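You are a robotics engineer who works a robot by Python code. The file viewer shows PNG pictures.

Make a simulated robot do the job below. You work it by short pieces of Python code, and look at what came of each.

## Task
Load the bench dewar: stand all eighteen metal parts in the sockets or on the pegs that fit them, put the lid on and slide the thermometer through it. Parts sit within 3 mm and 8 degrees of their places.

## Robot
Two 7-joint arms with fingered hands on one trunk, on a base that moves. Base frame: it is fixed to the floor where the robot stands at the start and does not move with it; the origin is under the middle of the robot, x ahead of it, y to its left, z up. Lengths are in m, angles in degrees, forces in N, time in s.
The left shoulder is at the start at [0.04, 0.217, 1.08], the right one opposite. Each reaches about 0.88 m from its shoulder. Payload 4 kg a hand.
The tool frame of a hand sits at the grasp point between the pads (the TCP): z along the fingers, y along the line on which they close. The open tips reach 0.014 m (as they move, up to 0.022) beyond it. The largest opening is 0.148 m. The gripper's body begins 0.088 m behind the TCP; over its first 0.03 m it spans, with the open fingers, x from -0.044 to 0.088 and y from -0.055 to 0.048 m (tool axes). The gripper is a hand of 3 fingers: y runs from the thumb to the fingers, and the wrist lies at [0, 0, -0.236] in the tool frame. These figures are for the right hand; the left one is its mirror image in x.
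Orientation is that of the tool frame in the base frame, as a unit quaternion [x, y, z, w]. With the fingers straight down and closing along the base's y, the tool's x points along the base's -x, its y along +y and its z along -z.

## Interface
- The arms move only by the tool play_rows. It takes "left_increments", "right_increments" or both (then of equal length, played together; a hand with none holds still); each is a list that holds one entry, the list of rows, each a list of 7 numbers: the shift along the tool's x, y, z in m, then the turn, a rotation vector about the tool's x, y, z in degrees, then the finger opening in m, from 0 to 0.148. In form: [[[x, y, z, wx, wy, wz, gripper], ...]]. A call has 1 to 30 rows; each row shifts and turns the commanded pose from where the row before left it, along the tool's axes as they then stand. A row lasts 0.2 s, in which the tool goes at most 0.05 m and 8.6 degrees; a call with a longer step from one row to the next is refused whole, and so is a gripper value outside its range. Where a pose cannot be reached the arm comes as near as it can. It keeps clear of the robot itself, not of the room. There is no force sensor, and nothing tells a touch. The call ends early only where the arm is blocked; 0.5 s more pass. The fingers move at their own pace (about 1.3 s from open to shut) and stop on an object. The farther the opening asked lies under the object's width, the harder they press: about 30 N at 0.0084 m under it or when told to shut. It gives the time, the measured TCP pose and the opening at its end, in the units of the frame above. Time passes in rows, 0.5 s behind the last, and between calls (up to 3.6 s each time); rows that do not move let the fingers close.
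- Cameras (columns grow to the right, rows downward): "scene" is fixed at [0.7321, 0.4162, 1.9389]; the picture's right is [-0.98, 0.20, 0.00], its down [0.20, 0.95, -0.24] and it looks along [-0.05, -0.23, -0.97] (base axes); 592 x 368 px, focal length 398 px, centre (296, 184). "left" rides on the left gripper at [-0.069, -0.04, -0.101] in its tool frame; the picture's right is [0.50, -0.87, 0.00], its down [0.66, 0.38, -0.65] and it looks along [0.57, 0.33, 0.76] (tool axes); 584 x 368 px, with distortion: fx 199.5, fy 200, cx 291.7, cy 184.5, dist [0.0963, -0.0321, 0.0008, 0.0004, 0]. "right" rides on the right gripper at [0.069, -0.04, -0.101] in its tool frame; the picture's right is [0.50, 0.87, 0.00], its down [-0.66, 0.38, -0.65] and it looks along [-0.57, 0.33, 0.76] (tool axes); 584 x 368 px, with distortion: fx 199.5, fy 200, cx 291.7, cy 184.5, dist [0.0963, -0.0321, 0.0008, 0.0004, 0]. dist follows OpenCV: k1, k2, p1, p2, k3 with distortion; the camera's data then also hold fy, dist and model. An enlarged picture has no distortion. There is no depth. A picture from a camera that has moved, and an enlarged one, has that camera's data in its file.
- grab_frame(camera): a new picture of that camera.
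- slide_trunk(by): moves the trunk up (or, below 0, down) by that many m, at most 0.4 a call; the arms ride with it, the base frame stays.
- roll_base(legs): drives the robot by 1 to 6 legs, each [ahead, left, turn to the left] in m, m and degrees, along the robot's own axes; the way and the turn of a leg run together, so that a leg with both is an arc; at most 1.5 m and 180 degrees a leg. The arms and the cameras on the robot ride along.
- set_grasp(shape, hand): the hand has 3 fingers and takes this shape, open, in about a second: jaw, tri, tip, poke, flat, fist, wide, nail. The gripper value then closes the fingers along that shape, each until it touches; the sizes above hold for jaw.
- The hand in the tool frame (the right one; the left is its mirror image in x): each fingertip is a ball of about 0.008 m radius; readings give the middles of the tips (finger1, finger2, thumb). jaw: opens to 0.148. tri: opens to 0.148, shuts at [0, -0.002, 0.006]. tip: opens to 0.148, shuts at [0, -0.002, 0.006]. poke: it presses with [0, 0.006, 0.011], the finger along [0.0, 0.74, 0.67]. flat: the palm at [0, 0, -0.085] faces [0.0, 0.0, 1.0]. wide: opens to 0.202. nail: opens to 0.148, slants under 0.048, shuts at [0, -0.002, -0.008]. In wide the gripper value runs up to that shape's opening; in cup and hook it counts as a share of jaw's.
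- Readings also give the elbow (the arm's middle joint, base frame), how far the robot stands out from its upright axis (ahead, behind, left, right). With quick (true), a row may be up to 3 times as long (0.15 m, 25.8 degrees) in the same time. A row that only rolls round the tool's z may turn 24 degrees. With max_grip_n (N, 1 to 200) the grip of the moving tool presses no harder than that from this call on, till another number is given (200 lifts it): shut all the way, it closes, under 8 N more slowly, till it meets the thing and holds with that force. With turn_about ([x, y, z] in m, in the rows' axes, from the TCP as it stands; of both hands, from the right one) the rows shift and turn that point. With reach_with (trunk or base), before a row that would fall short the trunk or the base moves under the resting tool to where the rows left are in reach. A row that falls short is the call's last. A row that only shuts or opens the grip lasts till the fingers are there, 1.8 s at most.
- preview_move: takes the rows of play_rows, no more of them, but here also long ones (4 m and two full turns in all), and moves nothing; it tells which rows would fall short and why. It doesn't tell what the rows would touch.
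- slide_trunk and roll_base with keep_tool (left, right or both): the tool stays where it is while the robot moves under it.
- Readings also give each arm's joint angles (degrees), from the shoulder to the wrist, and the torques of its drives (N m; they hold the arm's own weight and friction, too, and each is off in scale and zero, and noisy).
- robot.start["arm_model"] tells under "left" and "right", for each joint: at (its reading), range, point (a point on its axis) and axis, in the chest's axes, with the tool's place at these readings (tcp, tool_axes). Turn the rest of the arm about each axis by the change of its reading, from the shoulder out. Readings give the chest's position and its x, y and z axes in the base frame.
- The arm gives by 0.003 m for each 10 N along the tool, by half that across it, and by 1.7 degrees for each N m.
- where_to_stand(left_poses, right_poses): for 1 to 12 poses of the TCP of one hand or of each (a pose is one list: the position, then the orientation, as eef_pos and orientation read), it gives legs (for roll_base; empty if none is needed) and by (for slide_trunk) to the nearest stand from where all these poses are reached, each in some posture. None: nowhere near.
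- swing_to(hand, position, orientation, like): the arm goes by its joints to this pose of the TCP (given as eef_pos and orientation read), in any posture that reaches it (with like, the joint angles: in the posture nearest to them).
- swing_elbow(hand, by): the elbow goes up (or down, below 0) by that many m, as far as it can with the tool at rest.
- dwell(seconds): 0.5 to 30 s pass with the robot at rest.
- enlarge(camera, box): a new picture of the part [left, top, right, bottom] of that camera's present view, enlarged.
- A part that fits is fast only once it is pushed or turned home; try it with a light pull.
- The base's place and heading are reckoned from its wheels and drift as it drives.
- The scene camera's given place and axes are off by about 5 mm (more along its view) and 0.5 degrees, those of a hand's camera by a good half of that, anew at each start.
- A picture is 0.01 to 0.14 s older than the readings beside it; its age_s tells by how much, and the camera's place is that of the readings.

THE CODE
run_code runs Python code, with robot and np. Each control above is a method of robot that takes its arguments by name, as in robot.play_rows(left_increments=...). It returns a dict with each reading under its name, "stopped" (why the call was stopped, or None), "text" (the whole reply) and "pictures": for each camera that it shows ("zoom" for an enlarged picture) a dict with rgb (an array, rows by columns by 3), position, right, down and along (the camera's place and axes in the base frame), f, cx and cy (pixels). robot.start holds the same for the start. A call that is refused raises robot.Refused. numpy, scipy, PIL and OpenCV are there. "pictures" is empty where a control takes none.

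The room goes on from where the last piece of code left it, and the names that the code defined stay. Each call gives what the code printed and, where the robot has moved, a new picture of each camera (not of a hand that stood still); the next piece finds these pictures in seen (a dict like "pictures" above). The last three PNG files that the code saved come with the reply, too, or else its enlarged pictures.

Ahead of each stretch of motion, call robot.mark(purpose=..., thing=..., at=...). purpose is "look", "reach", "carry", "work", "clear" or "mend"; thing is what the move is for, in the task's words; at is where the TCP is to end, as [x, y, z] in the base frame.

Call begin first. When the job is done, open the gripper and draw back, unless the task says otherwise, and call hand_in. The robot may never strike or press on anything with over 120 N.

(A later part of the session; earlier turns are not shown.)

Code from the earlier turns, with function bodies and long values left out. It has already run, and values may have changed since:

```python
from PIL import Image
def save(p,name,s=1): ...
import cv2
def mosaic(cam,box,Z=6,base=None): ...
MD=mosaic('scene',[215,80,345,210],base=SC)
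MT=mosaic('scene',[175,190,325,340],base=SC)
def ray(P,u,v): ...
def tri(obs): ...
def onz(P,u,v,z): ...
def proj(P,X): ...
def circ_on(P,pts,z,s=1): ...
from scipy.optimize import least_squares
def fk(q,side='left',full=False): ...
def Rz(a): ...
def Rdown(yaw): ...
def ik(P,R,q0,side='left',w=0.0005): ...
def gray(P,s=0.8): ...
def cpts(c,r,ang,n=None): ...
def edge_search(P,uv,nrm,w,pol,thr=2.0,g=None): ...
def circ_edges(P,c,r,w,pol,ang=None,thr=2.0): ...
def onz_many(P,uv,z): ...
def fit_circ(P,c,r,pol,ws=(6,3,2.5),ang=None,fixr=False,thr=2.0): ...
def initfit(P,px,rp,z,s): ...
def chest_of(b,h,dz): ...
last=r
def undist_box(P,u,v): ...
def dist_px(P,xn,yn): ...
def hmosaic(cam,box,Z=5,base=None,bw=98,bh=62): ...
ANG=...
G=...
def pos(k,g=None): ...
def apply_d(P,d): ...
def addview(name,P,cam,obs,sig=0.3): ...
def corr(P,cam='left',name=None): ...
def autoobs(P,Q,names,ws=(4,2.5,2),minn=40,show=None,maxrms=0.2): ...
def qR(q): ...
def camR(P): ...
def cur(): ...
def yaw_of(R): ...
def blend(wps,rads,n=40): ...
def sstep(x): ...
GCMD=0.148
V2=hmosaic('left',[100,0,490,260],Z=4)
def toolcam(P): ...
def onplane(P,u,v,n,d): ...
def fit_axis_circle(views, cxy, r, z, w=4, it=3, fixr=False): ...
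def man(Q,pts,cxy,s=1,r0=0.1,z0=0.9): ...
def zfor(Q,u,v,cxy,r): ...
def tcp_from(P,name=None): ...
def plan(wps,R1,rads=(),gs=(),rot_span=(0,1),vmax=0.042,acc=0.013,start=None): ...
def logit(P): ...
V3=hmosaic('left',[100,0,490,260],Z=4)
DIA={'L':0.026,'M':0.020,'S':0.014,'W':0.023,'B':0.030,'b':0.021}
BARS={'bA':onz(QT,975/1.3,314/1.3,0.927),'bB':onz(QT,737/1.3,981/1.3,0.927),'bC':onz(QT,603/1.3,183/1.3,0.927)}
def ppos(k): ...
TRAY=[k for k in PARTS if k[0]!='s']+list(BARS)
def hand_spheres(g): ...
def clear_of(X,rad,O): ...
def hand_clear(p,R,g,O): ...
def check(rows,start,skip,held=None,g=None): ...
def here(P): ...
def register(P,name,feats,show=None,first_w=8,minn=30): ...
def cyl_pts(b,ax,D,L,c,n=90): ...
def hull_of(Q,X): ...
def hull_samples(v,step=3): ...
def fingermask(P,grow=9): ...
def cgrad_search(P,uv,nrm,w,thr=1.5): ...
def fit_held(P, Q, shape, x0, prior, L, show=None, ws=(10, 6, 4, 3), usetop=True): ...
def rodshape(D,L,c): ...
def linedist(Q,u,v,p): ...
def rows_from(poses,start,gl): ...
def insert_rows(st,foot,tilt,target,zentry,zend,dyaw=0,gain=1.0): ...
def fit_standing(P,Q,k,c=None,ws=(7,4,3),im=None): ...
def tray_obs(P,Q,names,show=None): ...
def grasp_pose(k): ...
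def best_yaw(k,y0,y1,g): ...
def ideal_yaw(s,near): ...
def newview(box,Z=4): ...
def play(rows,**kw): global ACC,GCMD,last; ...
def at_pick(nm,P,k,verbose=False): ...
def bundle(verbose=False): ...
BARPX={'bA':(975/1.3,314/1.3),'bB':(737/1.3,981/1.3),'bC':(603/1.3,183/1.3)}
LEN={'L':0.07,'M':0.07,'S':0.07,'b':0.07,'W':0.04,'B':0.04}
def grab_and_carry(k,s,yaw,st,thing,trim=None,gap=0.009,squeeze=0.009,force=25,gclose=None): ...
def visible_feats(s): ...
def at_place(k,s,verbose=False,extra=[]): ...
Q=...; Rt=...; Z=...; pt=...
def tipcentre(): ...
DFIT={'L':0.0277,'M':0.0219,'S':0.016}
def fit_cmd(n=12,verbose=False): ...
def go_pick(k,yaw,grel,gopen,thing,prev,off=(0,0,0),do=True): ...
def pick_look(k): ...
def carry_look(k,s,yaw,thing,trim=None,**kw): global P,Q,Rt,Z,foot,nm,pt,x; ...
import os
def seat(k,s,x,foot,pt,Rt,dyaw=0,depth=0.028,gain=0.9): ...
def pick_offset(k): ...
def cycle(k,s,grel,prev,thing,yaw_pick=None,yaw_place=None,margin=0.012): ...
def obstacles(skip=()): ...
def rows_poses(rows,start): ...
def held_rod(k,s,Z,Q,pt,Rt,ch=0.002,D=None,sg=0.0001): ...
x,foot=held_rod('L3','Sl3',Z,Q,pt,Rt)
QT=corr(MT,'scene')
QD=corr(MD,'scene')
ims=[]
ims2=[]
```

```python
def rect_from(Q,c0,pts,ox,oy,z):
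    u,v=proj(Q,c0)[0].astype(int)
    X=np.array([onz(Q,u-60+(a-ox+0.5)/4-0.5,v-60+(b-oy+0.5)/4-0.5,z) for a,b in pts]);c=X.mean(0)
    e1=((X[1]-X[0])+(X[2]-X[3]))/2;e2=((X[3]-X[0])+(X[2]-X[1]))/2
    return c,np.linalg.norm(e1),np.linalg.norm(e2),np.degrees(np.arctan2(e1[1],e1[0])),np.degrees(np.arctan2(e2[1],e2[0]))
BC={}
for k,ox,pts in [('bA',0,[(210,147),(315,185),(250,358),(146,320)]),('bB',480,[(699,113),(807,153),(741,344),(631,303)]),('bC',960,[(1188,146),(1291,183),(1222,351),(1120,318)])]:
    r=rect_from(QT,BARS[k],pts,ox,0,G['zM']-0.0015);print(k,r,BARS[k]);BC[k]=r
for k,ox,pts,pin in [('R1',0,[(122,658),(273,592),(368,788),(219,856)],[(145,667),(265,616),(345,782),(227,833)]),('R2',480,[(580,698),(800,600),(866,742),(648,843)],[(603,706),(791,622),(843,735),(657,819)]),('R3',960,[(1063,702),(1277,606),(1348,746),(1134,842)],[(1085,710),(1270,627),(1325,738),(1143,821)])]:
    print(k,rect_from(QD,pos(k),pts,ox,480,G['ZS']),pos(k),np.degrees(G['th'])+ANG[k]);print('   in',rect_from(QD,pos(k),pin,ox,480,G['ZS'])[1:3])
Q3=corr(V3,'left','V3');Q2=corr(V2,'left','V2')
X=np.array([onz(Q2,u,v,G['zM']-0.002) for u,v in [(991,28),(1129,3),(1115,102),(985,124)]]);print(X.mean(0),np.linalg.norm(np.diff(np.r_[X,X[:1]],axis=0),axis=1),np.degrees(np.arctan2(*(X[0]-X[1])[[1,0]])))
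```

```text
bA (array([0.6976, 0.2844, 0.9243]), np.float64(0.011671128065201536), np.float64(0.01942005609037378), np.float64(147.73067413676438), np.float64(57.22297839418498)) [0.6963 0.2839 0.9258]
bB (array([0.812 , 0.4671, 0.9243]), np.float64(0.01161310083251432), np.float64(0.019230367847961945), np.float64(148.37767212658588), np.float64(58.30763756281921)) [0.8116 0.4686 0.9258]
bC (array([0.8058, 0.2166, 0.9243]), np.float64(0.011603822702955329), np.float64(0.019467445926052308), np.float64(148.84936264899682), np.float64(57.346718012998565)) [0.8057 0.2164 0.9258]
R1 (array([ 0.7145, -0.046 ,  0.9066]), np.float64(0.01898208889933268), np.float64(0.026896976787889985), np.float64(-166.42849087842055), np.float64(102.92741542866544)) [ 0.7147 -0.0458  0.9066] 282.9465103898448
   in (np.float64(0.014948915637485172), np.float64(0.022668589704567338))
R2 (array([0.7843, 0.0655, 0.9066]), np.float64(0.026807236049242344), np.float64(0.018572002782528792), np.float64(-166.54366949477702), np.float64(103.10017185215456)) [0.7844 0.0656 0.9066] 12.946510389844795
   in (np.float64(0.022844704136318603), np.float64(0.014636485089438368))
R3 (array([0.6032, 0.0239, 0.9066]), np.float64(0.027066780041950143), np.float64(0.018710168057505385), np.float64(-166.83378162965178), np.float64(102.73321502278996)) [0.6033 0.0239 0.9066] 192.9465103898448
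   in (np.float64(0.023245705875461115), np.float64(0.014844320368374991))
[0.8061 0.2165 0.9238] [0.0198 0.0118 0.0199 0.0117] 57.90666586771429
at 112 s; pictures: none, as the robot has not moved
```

```python
for k in BARS: BARPX[k]=proj(QT,BC[k][0]+[0,0,0.0015])[0]
BARPX['bA']=proj(QT,(BC['bA'][0]+[0,0,0.0015])*0.8+BARS['bA']*0.2)[0]
bundle();print(BARS)
PHI=57.9+0
def rect_edges_fit(P,Q,c,phi,a,b,ws=(8,4,2.5),pol=-1,im=None):
    c=np.array(c,float);fm=fingermask(P,9)
    for w in ws:
        e1=np.array([np.cos(phi),np.sin(phi),0]);e2=np.array([-e1[1],e1[0],0]);E=[]
        for n,t,h,l in [(e1,e2,a,b),(-e1,e2,a,b),(e2,e1,b,a),(-e2,e1,b,a)]:
            X=c+n*h/2+np.outer(np.linspace(-0.42,0.42,20)*l,t);uv=proj(Q,X);d=uv[-1]-uv[0];nn=np.array([d[1],-d[0]])/np.linalg.norm(d);nn*=np.sign(nn@(proj(Q,X[0]+n*0.001)[0]-uv[0]))
            ii=np.clip(uv.astype(int),0,[fm.shape[1]-1,fm.shape[0]-1]);kp=~fm[ii[:,1],ii[:,0]]
            if kp.sum()==0: E.append(np.zeros((0,2)));continue
            e,ok,stg=edge_search(Q,uv[kp],np.tile(nn,(kp.sum(),1)),w,pol,6);E.append(e[ok])
        XX=[onz_many(Q,e,c[2])[:,:2] if len(e) else np.zeros((0,2)) for e in E]
        def f(y):
            e1=np.array([np.cos(y[2]),np.sin(y[2])]);e2=np.array([-e1[1],e1[0]])
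            return np.r_[np.concatenate([((X-y[:2])@n-h/2)*1000 for X,(n,h) in zip(XX,[(e1,a),(-e1,a),(e2,b),(-e2,b)])]),(y[2]-phi)*0.1]
        s=least_squares(f,[c[0],c[1],phi],loss='cauchy',f_scale=0.15,x_scale=[0.001,0.001,0.05]);c[:2]=s.x[:2];ph=s.x[2]
    if im is not None:
        for p,r in zip(np.concatenate(E),s.fun): cv2.circle(im,(int(round(p[0])),int(round(p[1]))),1,(0,255,0) if abs(r)<0.4 else (255,0,0),-1)
    return c,ph,int((np.abs(s.fun)<0.4).sum())
def barshape(x,a=0.020,b=0.012,L=0.07,c=0.0015):
    ax=np.array([-x[3],-x[4],1.]);ax/=np.linalg.norm(ax);e1=np.array([np.cos(x[5]),np.sin(x[5]),0]);e1-=ax*(e1@ax);e1/=np.linalg.norm(e1);e2=np.cross(ax,e1)
    return np.array([x[:3]-ax*h+e1*i*(a/2-d)+e2*j*(b/2-d) for h,d in [(0,c),(c,0),(L-c,0),(L,c)] for i in(-1,1) for j in(-1,1)])
def endvec(yaw_pick):
    return np.array([np.cos(np.radians(PHI)),np.sin(np.radians(PHI)),0])*(1 if round((yaw_pick-(PHI-30))/60)%2==0 else -1)
yb=PHI+30;print(endvec(yb))
if go_pick('bB',yb,0.033,0.028,'bar on the tray','Sl3',off=endvec(yb)*0.002):
    nm,P=newview([100,0,490,260]);p,R=at_pick(nm,P,'bB');save(P,'a.png')
    Z=hmosaic('left',[243,90,341,205],Z=6);Q=corr(Z,'left',nm);im=Z['rgb'].copy()
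    v,_=hull_of(Q,barshape(np.r_[BARS['bB'],0,0,np.radians(PHI)]));cv2.polylines(im,[v.round().astype(np.int32)],True,(255,255,0),1);Image.fromarray(im).save('b.png')
```

```text
{'bA': array([0.6973, 0.2843, 0.9258]), 'bB': array([0.812 , 0.4671, 0.9258]), 'bC': array([0.8058, 0.2166, 0.9258])}
[-0.5314 -0.8471 -0.    ]
bB rows 17 clear (0.0027, 'wall') target [0.8109 0.4654 0.9228]
t 113.5 cam [0.6051 0.0701 0.945 ] eef [0.6046 0.0703 0.9439] yaw 72.8 tilt [-1.51 -0.04] g 0.0329 q [-29.6, 120.7, 37.1, 132.6, -92.6, 88.4, 73.1] stop None
t 118.0 cam [0.8121 0.465  0.9227] eef [0.8109 0.4651 0.9223] yaw 87.7 tilt [-0.13  0.24] g 0.0281 q [69.8, 126.2, -72.4, 97.3, -113.4, 108.9, -4.8] stop None
V31 []
model top in tool [-2.1  0.2 -3.1] view d [0. 0. 0.]
at 118 s; pictures: scene, left, a.png, b.png
```

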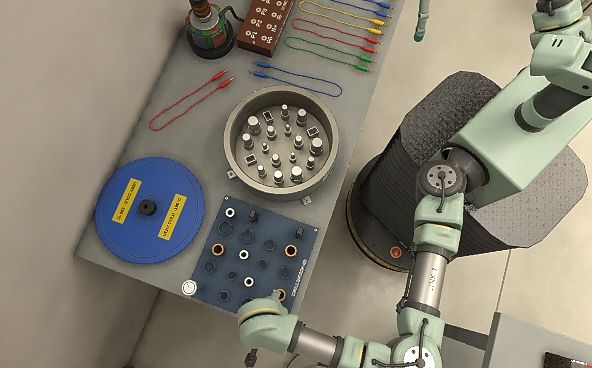

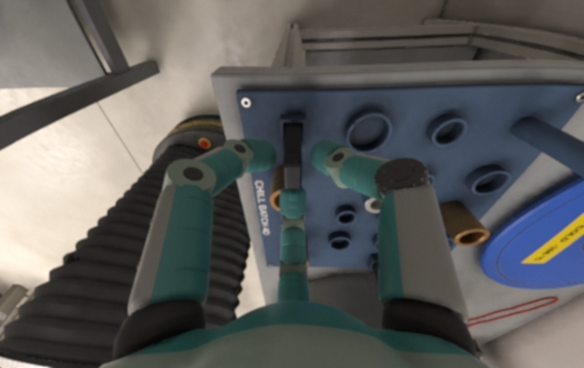

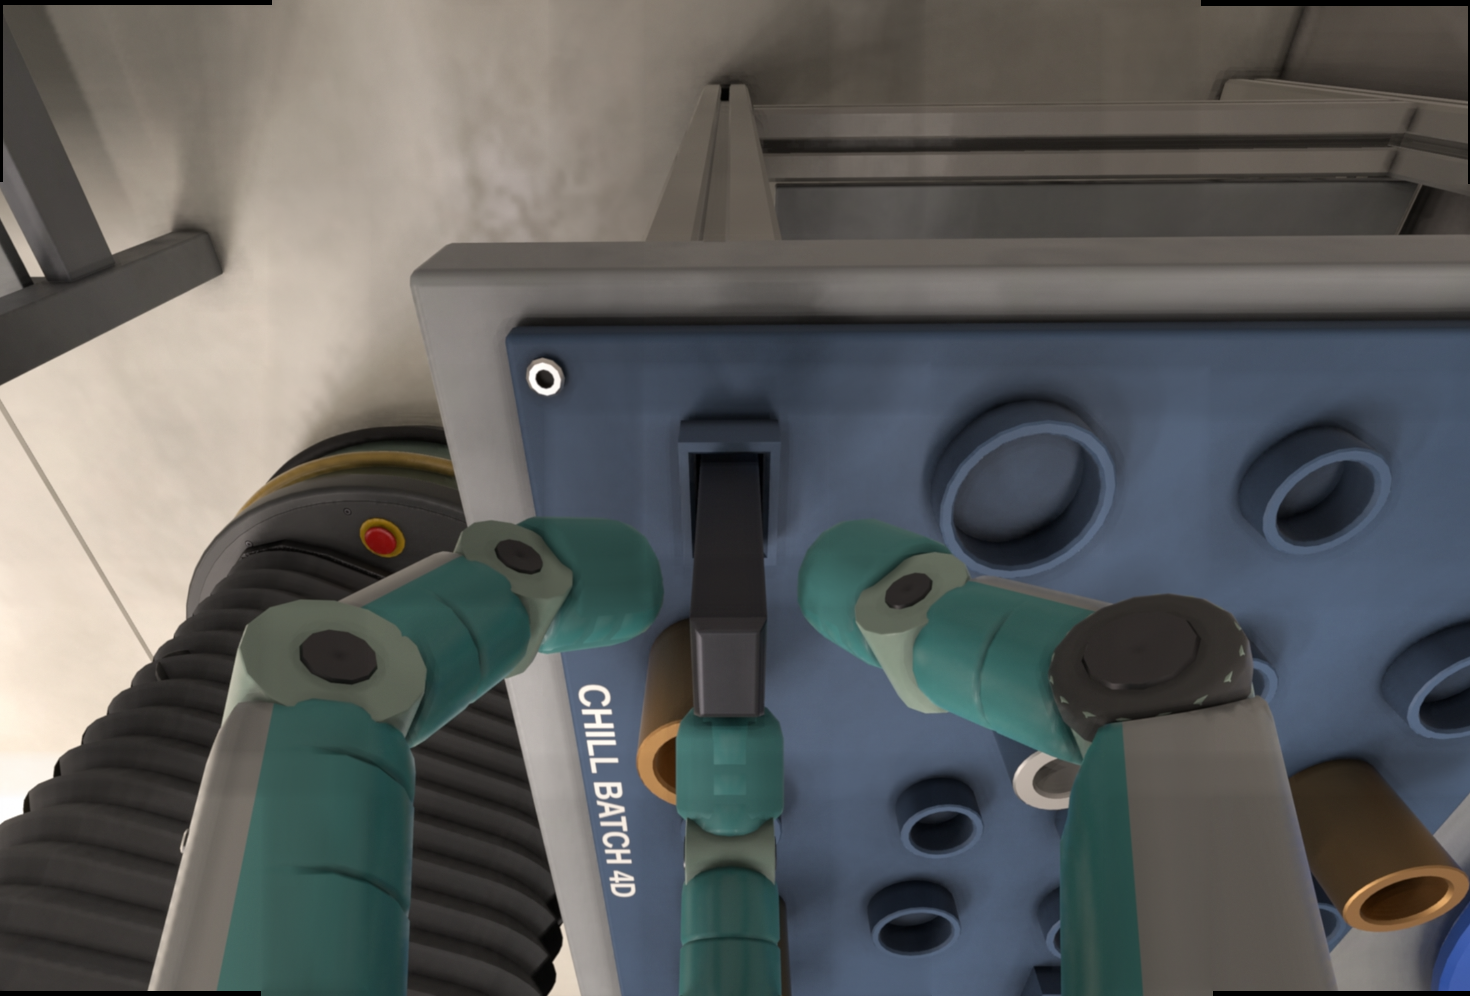

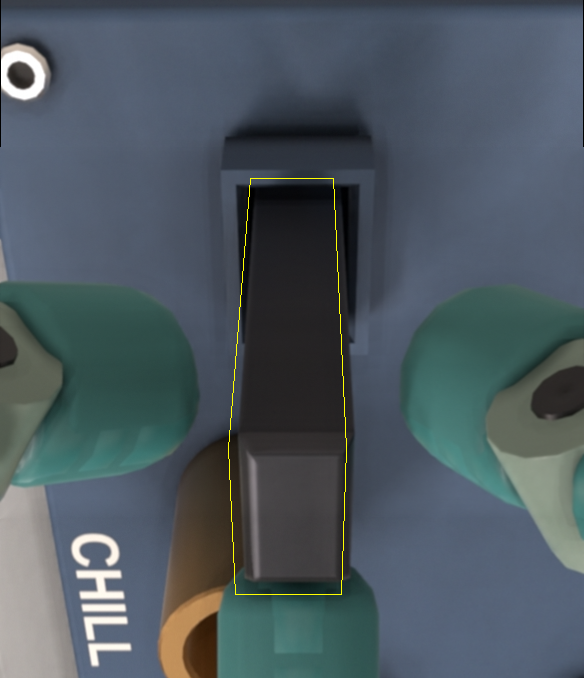

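```python
BA,BB=0.0198,0.0118
bshape=lambda x:barshape(x,BA,BB)
def bar_offset(k,Z,Q,p,R,ev):
    z0=G['zM']
    def prior(y): return np.tile(np.r_[y[3:5]/0.0005,(y[2]-z0)/0.0002,(y[5]-np.radians(PHI))/0.02]/10,100)
    sh=lambda x:barshape(x,BA,BB,L=0.09)
    xx,med,ng,nt=fit_held(Z,Q,sh,np.r_[BARS[k],0,0,np.radians(PHI)],prior,0.07,show='p.png',ws=(22,12,6,4,3))
    off=R.T@(xx[:3]+ev*0.002-p);print('bar',med,ng,nt,xx[:3],np.degrees(xx[5]),'off',np.round(off*1000,1));return off
off=bar_offset('bB',Z,Q,p,R,endvec(yb))
```

```text
bar 0.6221790233696538 193 244 [0.8144 0.468  0.9261] 61.84101853637232 off [-1.4 -1.2 -3.4]
at 118 s; pictures: p.png
```

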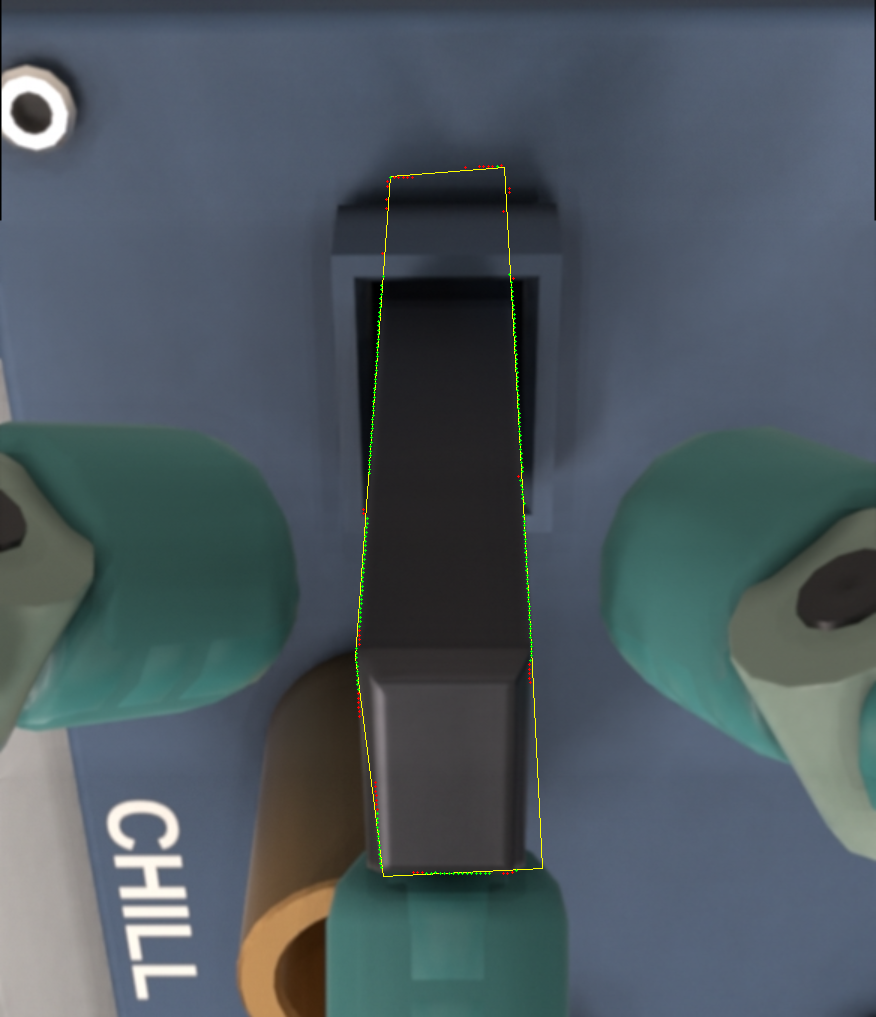

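```python
def grab_and_carry(k,s,yaw,st,thing,trim=None,gap=0.009,squeeze=0.009,force=25,gclose=None,toff=(0,0,0)):
    p0,R=st;pre=[]
    if trim is not None and np.linalg.norm(trim[:2])>0.0009:
        pre=[[float(trim[0]),float(trim[1]),0,0,0,0,GCMD]];p0=p0+R@np.r_[trim[:2],0]
    below=LEN[k[0]]-(ppos(k)[2]-p0[2]);gc=DIA[k[0]]-squeeze if gclose is None else gclose
    T=pos(s)+np.array(toff);T[2]+=below+gap;za=G['ZS']+0.054+0.022+below
    rows,tr=plan([[p0[0],p0[1],za],[T[0],T[1],za],T],Rdown(yaw),rads=[(za-(0.93+below)+0.008,0.06),(0.04,min(0.05,za-T[2]-0.008))],rot_span=(0.2,0.82),gs=[(0,gc)],start=(p0,R))
    ck=check(rows,(p0,R),[k,s],(DIA[k[0]],below),DIA[k[0]] if k[0]!='b' else 0.016);print(k,s,'rows',len(rows),'clear',ck,'target',T)
    pv=robot.preview_move(left_increments=[pre+rows])
    if 'every row' not in pv['text']: print(pv['text']);return False
    if ck[0][0]<0.002 or ck[1][0]<0.005: return False
    robot.mark(purpose='carry',thing=thing,at=[float(T[0]),float(T[1]),float(G['ZS']+0.039)])
    play(pre+[[0,0,0,0,0,0,gc]]+rows,max_grip_n=force);TRAY.remove(k);return True
def radial(s): a=G['th']+np.radians(ANG[s]);return np.array([np.cos(a),np.sin(a),0])
DIA['b']=0.023
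os.remove('p.png')
carry_look('bB','R2',ideal_yaw('R2',43),'bar to its socket',trim=np.array([-0.0012,-0.0007,0]),gclose=0.006,toff=-radial('R2')*0.002)
print(last['left_fingertips']);save(Z,'b.png',1.5)
```

```text
bB R2 rows 17 clear ((0.0207, 'B2'), (0.0206, 'wall')) target [0.7825 0.0651 0.9826]
t 122.9 cam [0.783 0.063 0.983] eef [0.7836 0.0642 0.9829] yaw 43.1 tilt [-0.16  0.15] g 0.0059 q [-28.4, 120.3, 28.1, 97.3, -95.3, 100.2, 2.1] stop None
V32 ['PB3', 'PB2']
view d [-0.3 -0.7  0.1]
[[-0.009, 0.0046, 0.0063], [0.0094, 0.0049, 0.0061], [-0.0005, -0.0111, 0.0064]]
at 123 s; pictures: scene, left, a.png, b.png
```

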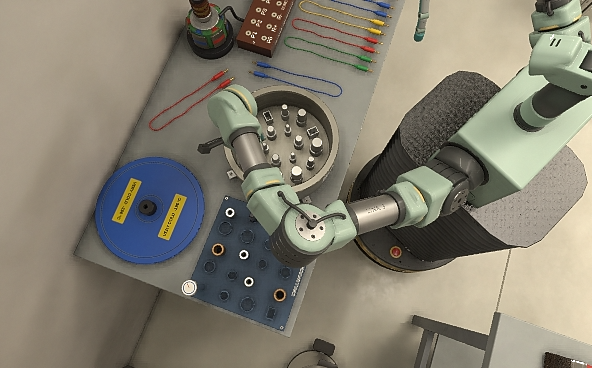

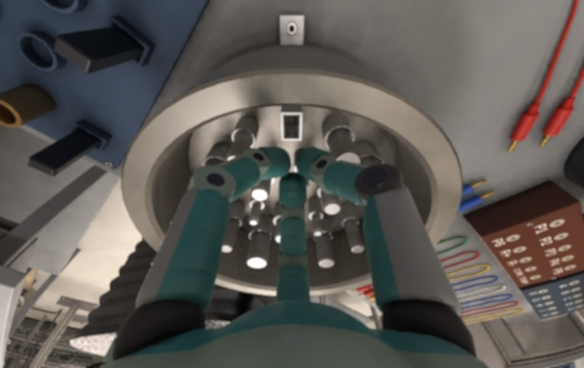

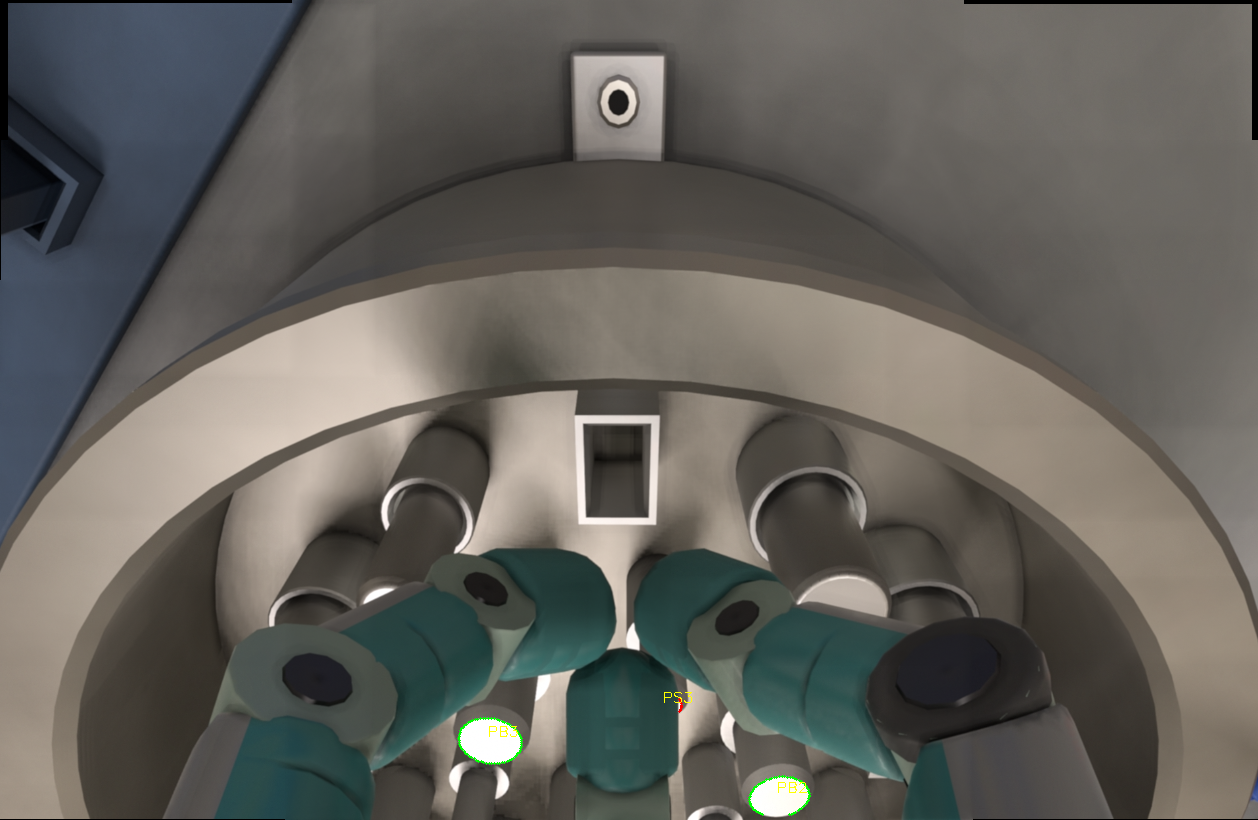

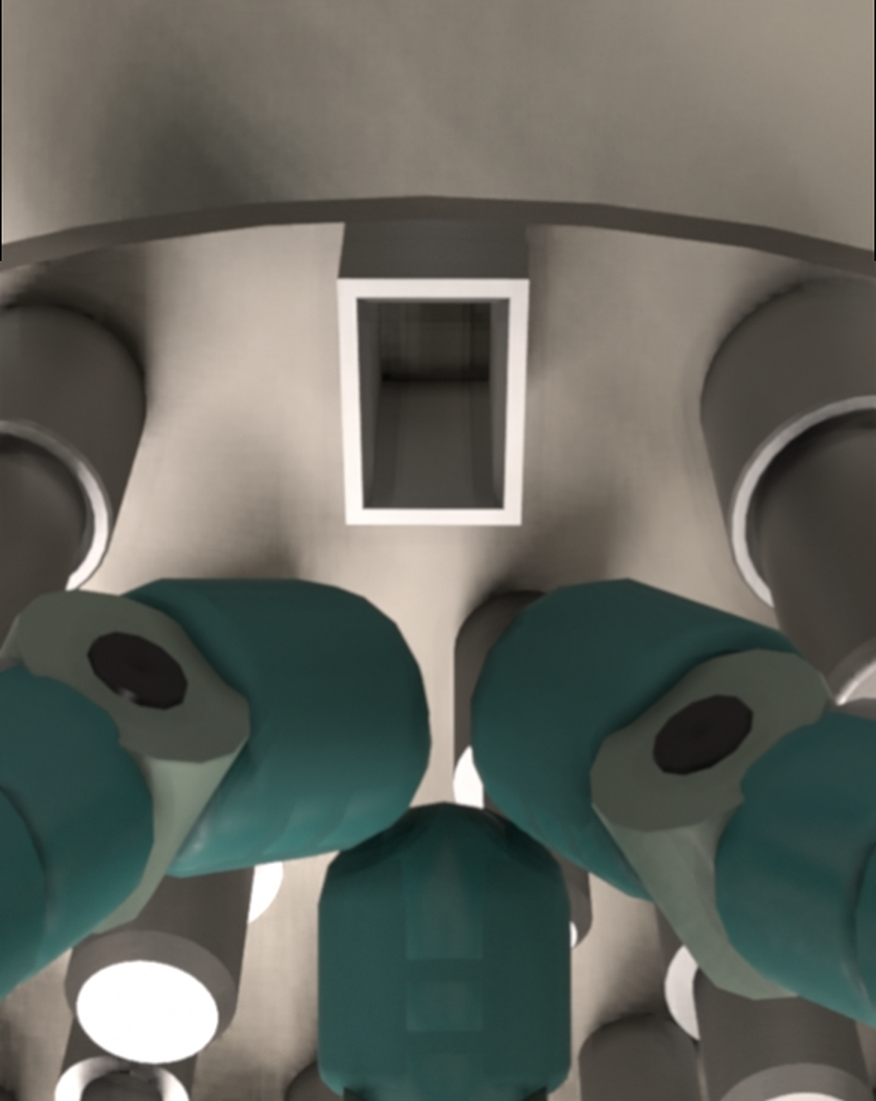

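```python
M1_=mosaic('scene',[175,190,345,368],Z=6);save(M1_,'a.png')
s_=robot.grab_frame(camera='scene')['pictures']['scene'];save(s_,'b.png',2.5)
l_=robot.grab_frame(camera='left')['pictures']['left'];save(l_,'c.png',2.5)
```

```text
at 123 s; pictures: a.png, b.png, c.png
```

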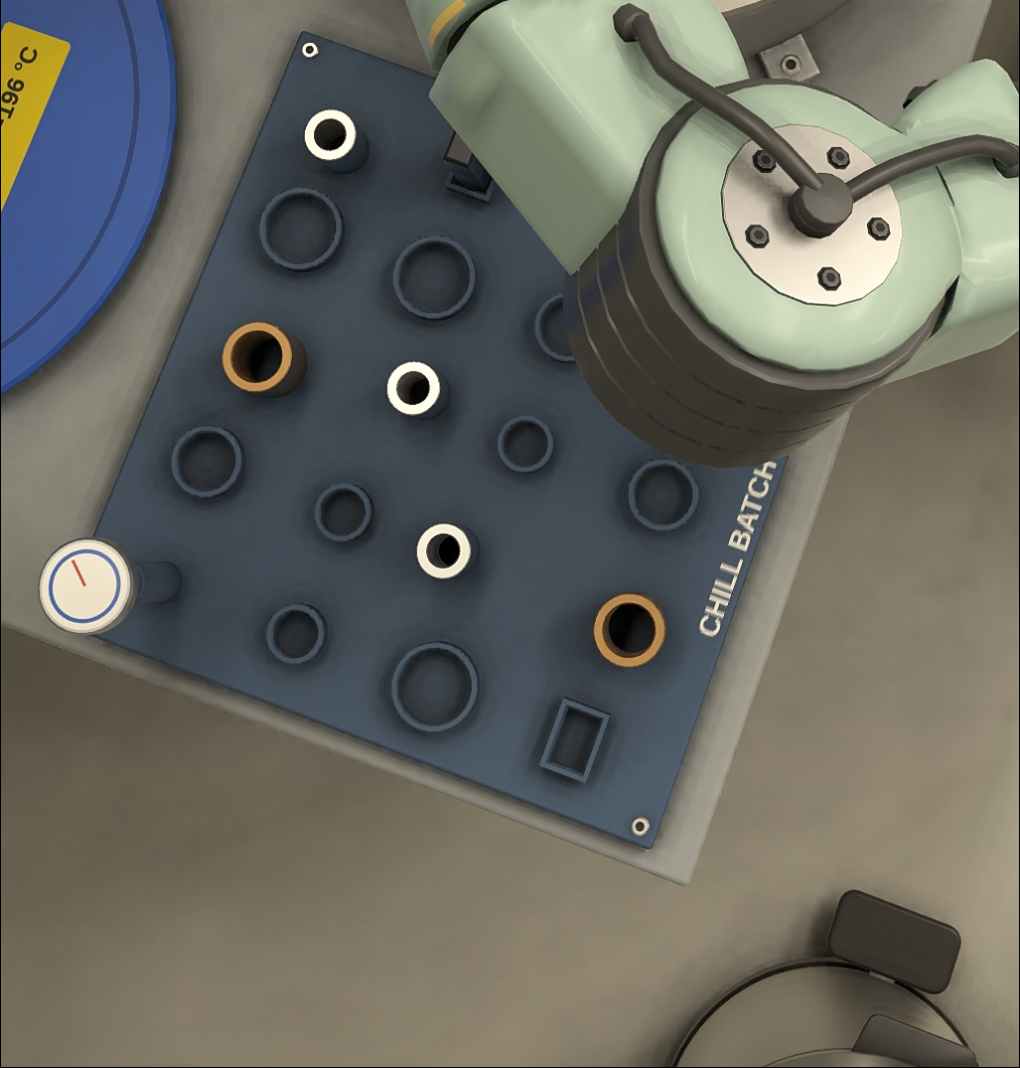

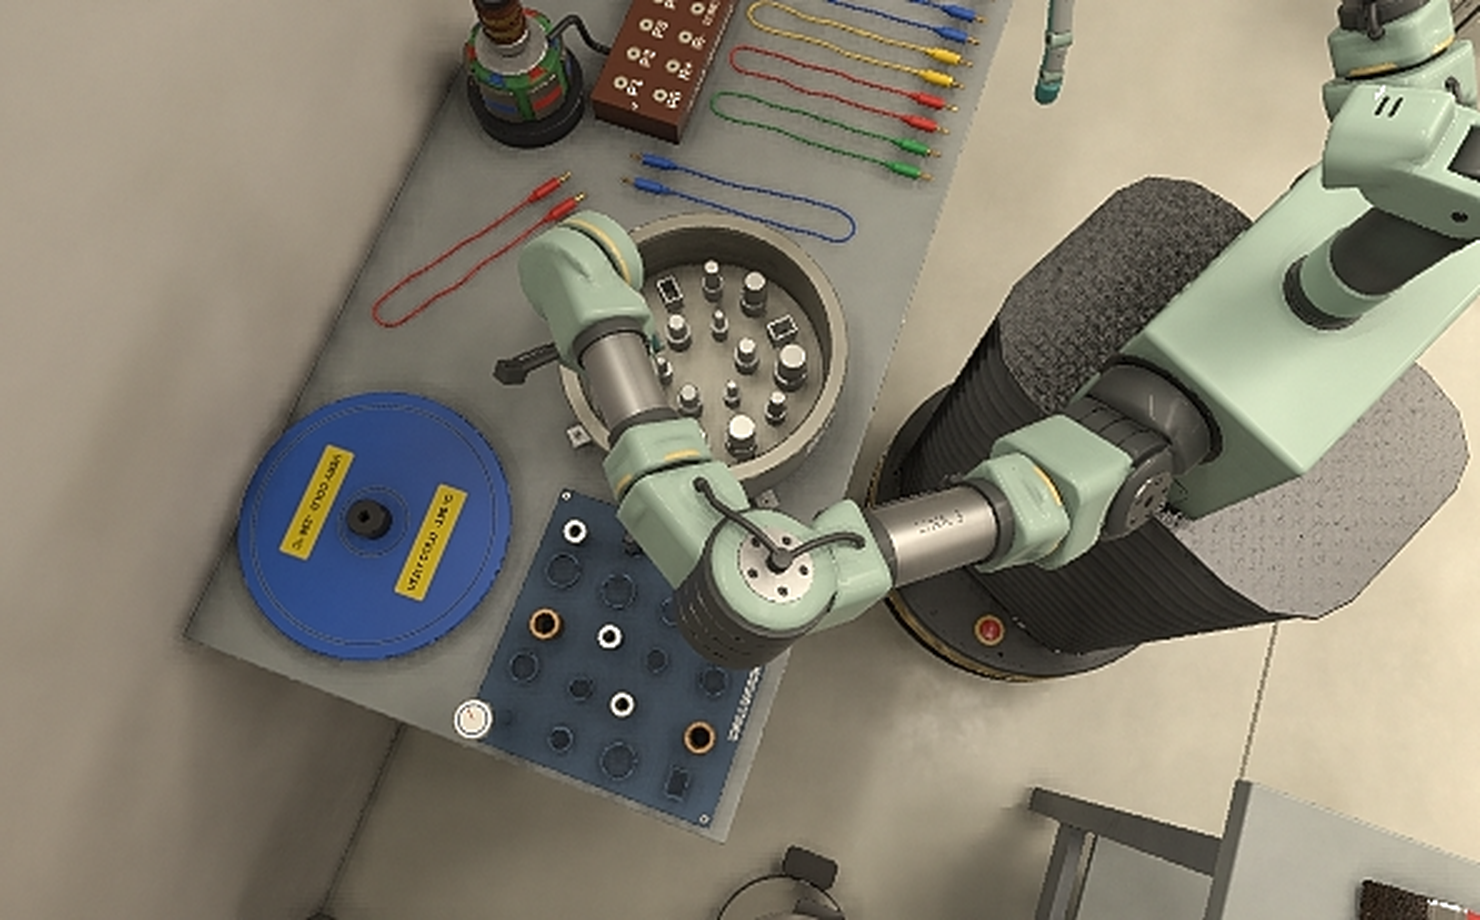

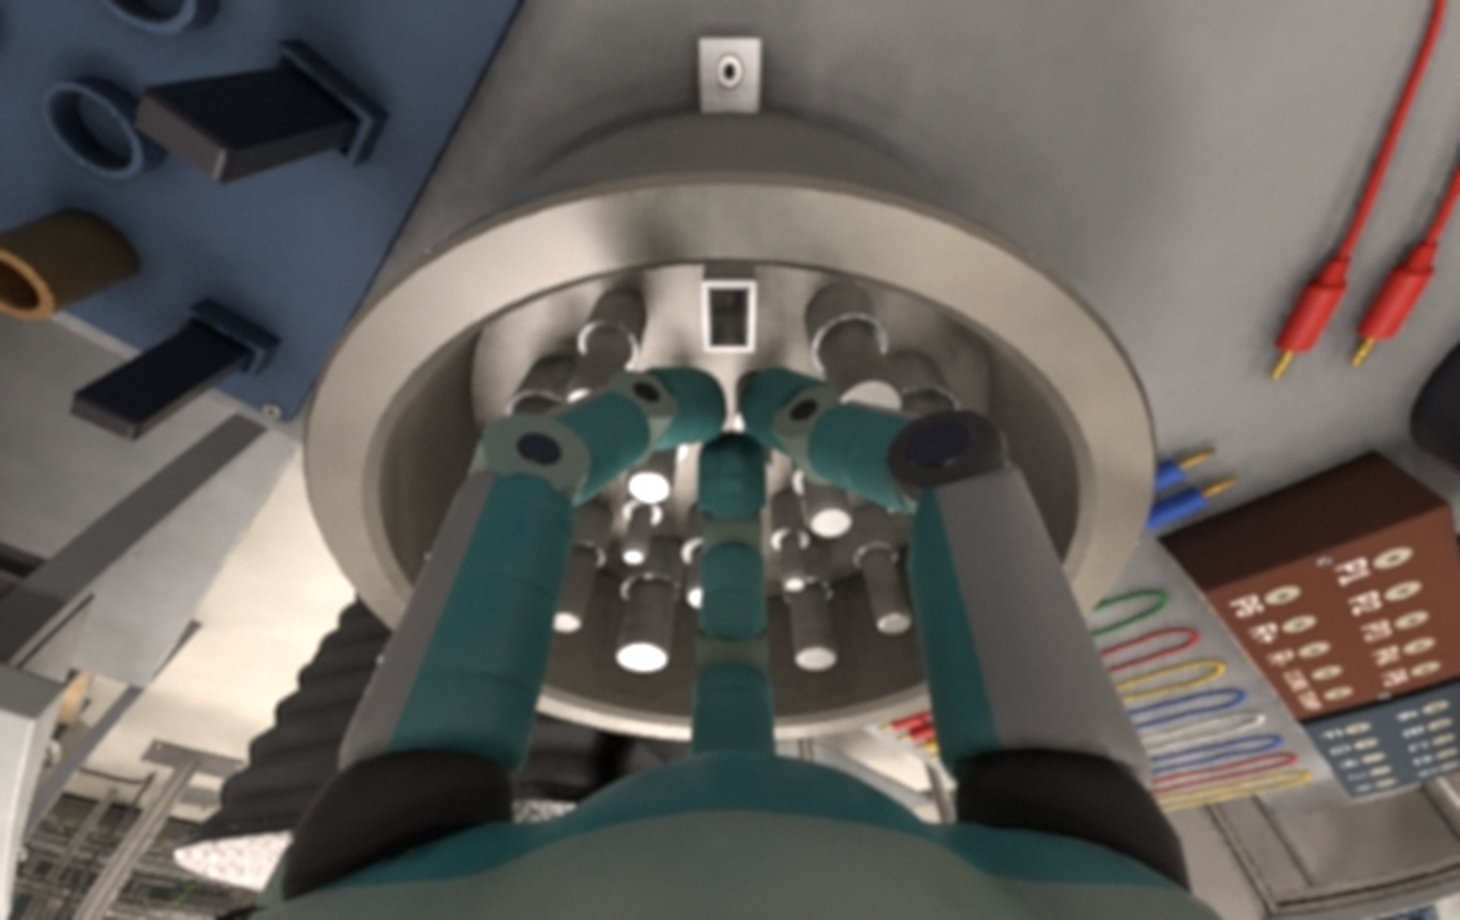

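```python
za=robot.enlarge(camera='scene',box=[100,240,306,368])['pictures']['zoom'];zb=robot.enlarge(camera='scene',box=[290,200,560,368])['pictures']['zoom']
zc=robot.enlarge(camera='scene',box=[215,80,375,215])['pictures']['zoom']
r_=robot.grab_frame(camera='right')['pictures']['right']
Image.fromarray(np.vstack([za['rgb'],zb['rgb']])).resize((1184,1472),Image.LANCZOS).save('a.png')
save(zc,'b.png',2);save(r_,'c.png',2.5)
```

```text
at 123 s; pictures: a.png, b.png, c.png
```

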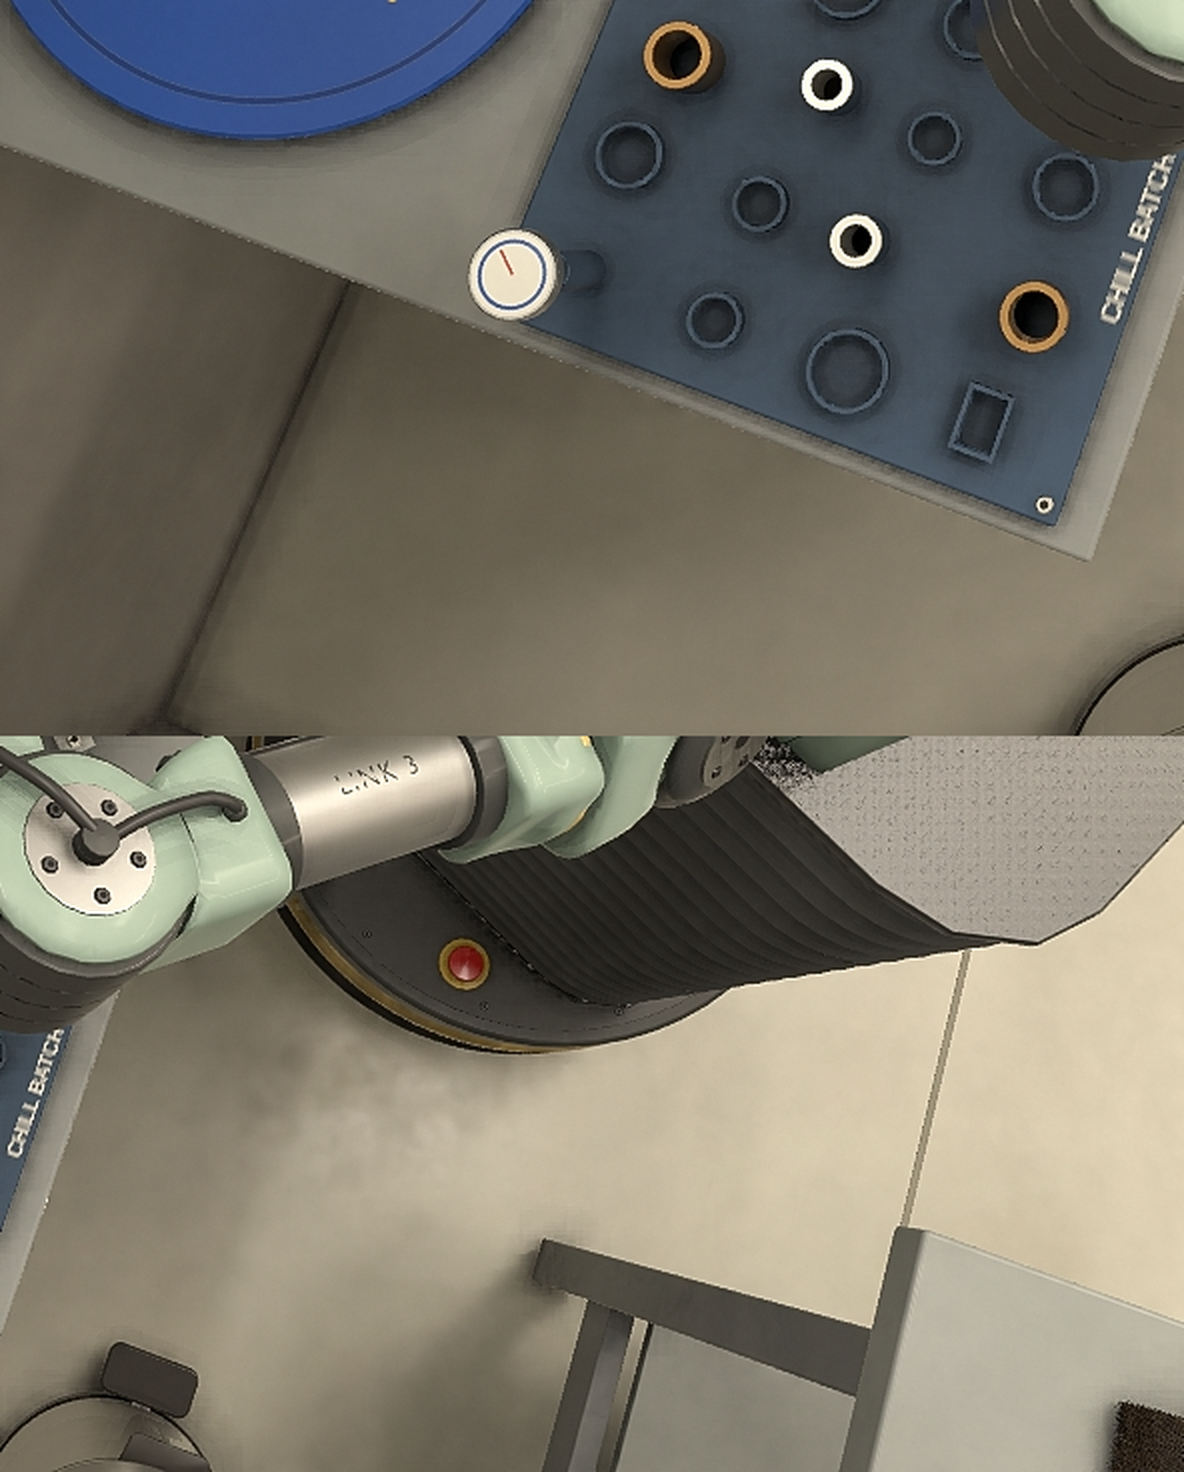

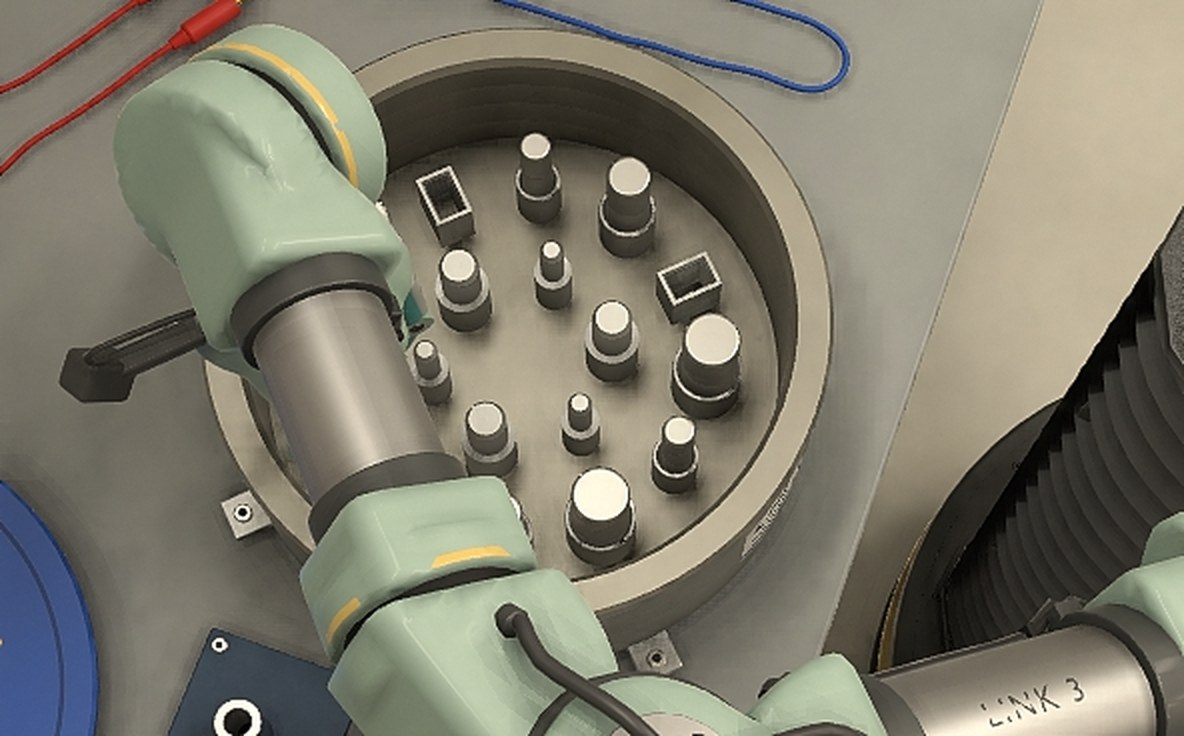

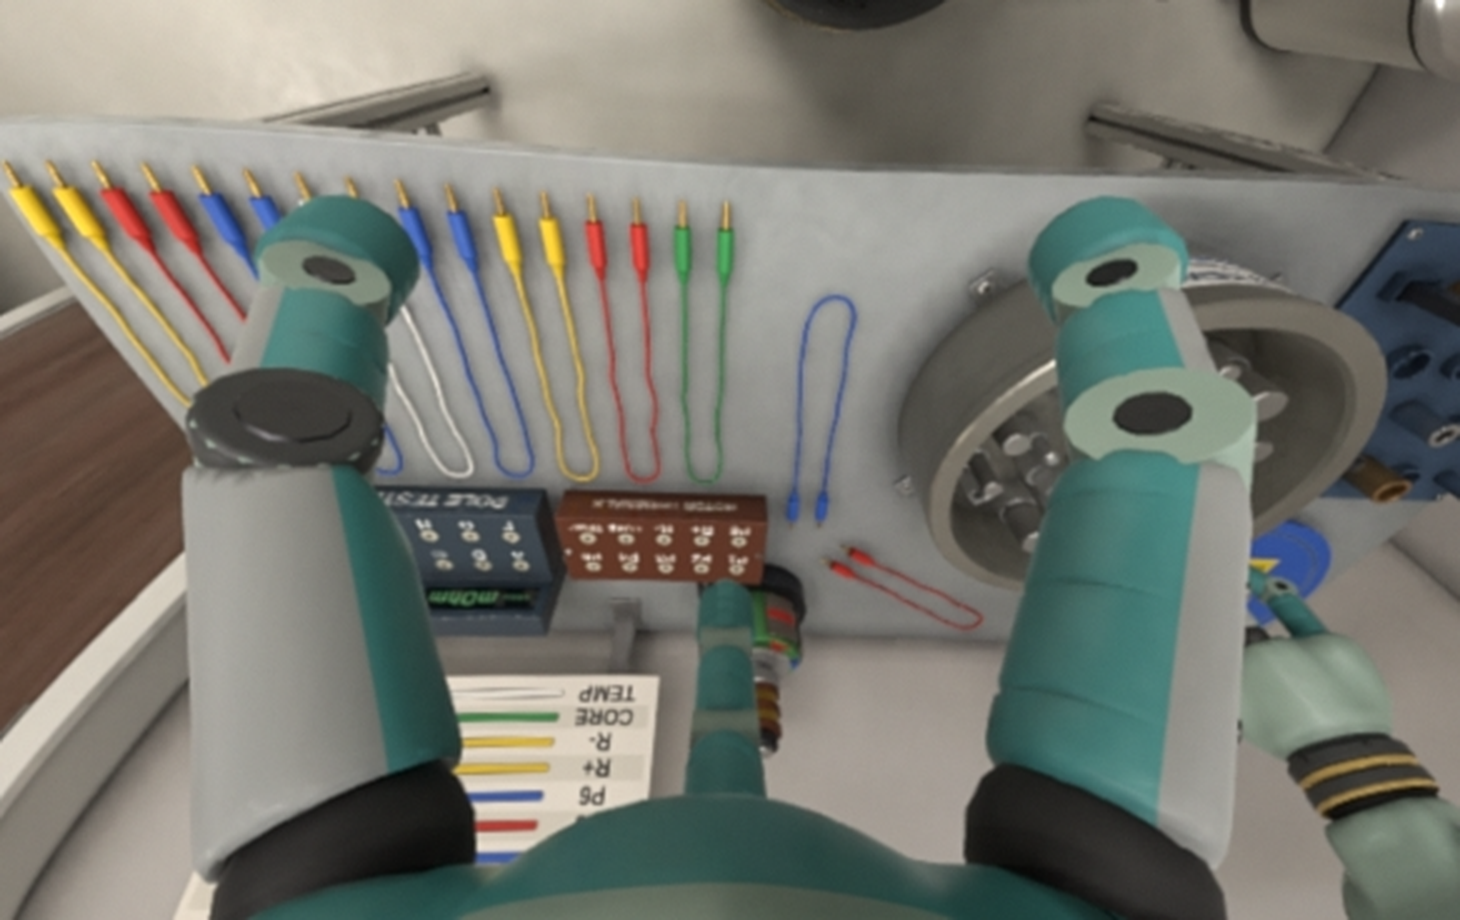

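```python
za=robot.enlarge(camera='scene',box=[275,290,325,322])['pictures']['zoom'];save(za,'a.png',2)
Vr=hmosaic('right',[290,0,584,90],Z=5);save(Vr,'b.png')
Vl=hmosaic('left',[0,60,200,368],Z=3);save(Vl,'c.png')
```

```text
at 123 s; pictures: a.png, b.png, c.png
```

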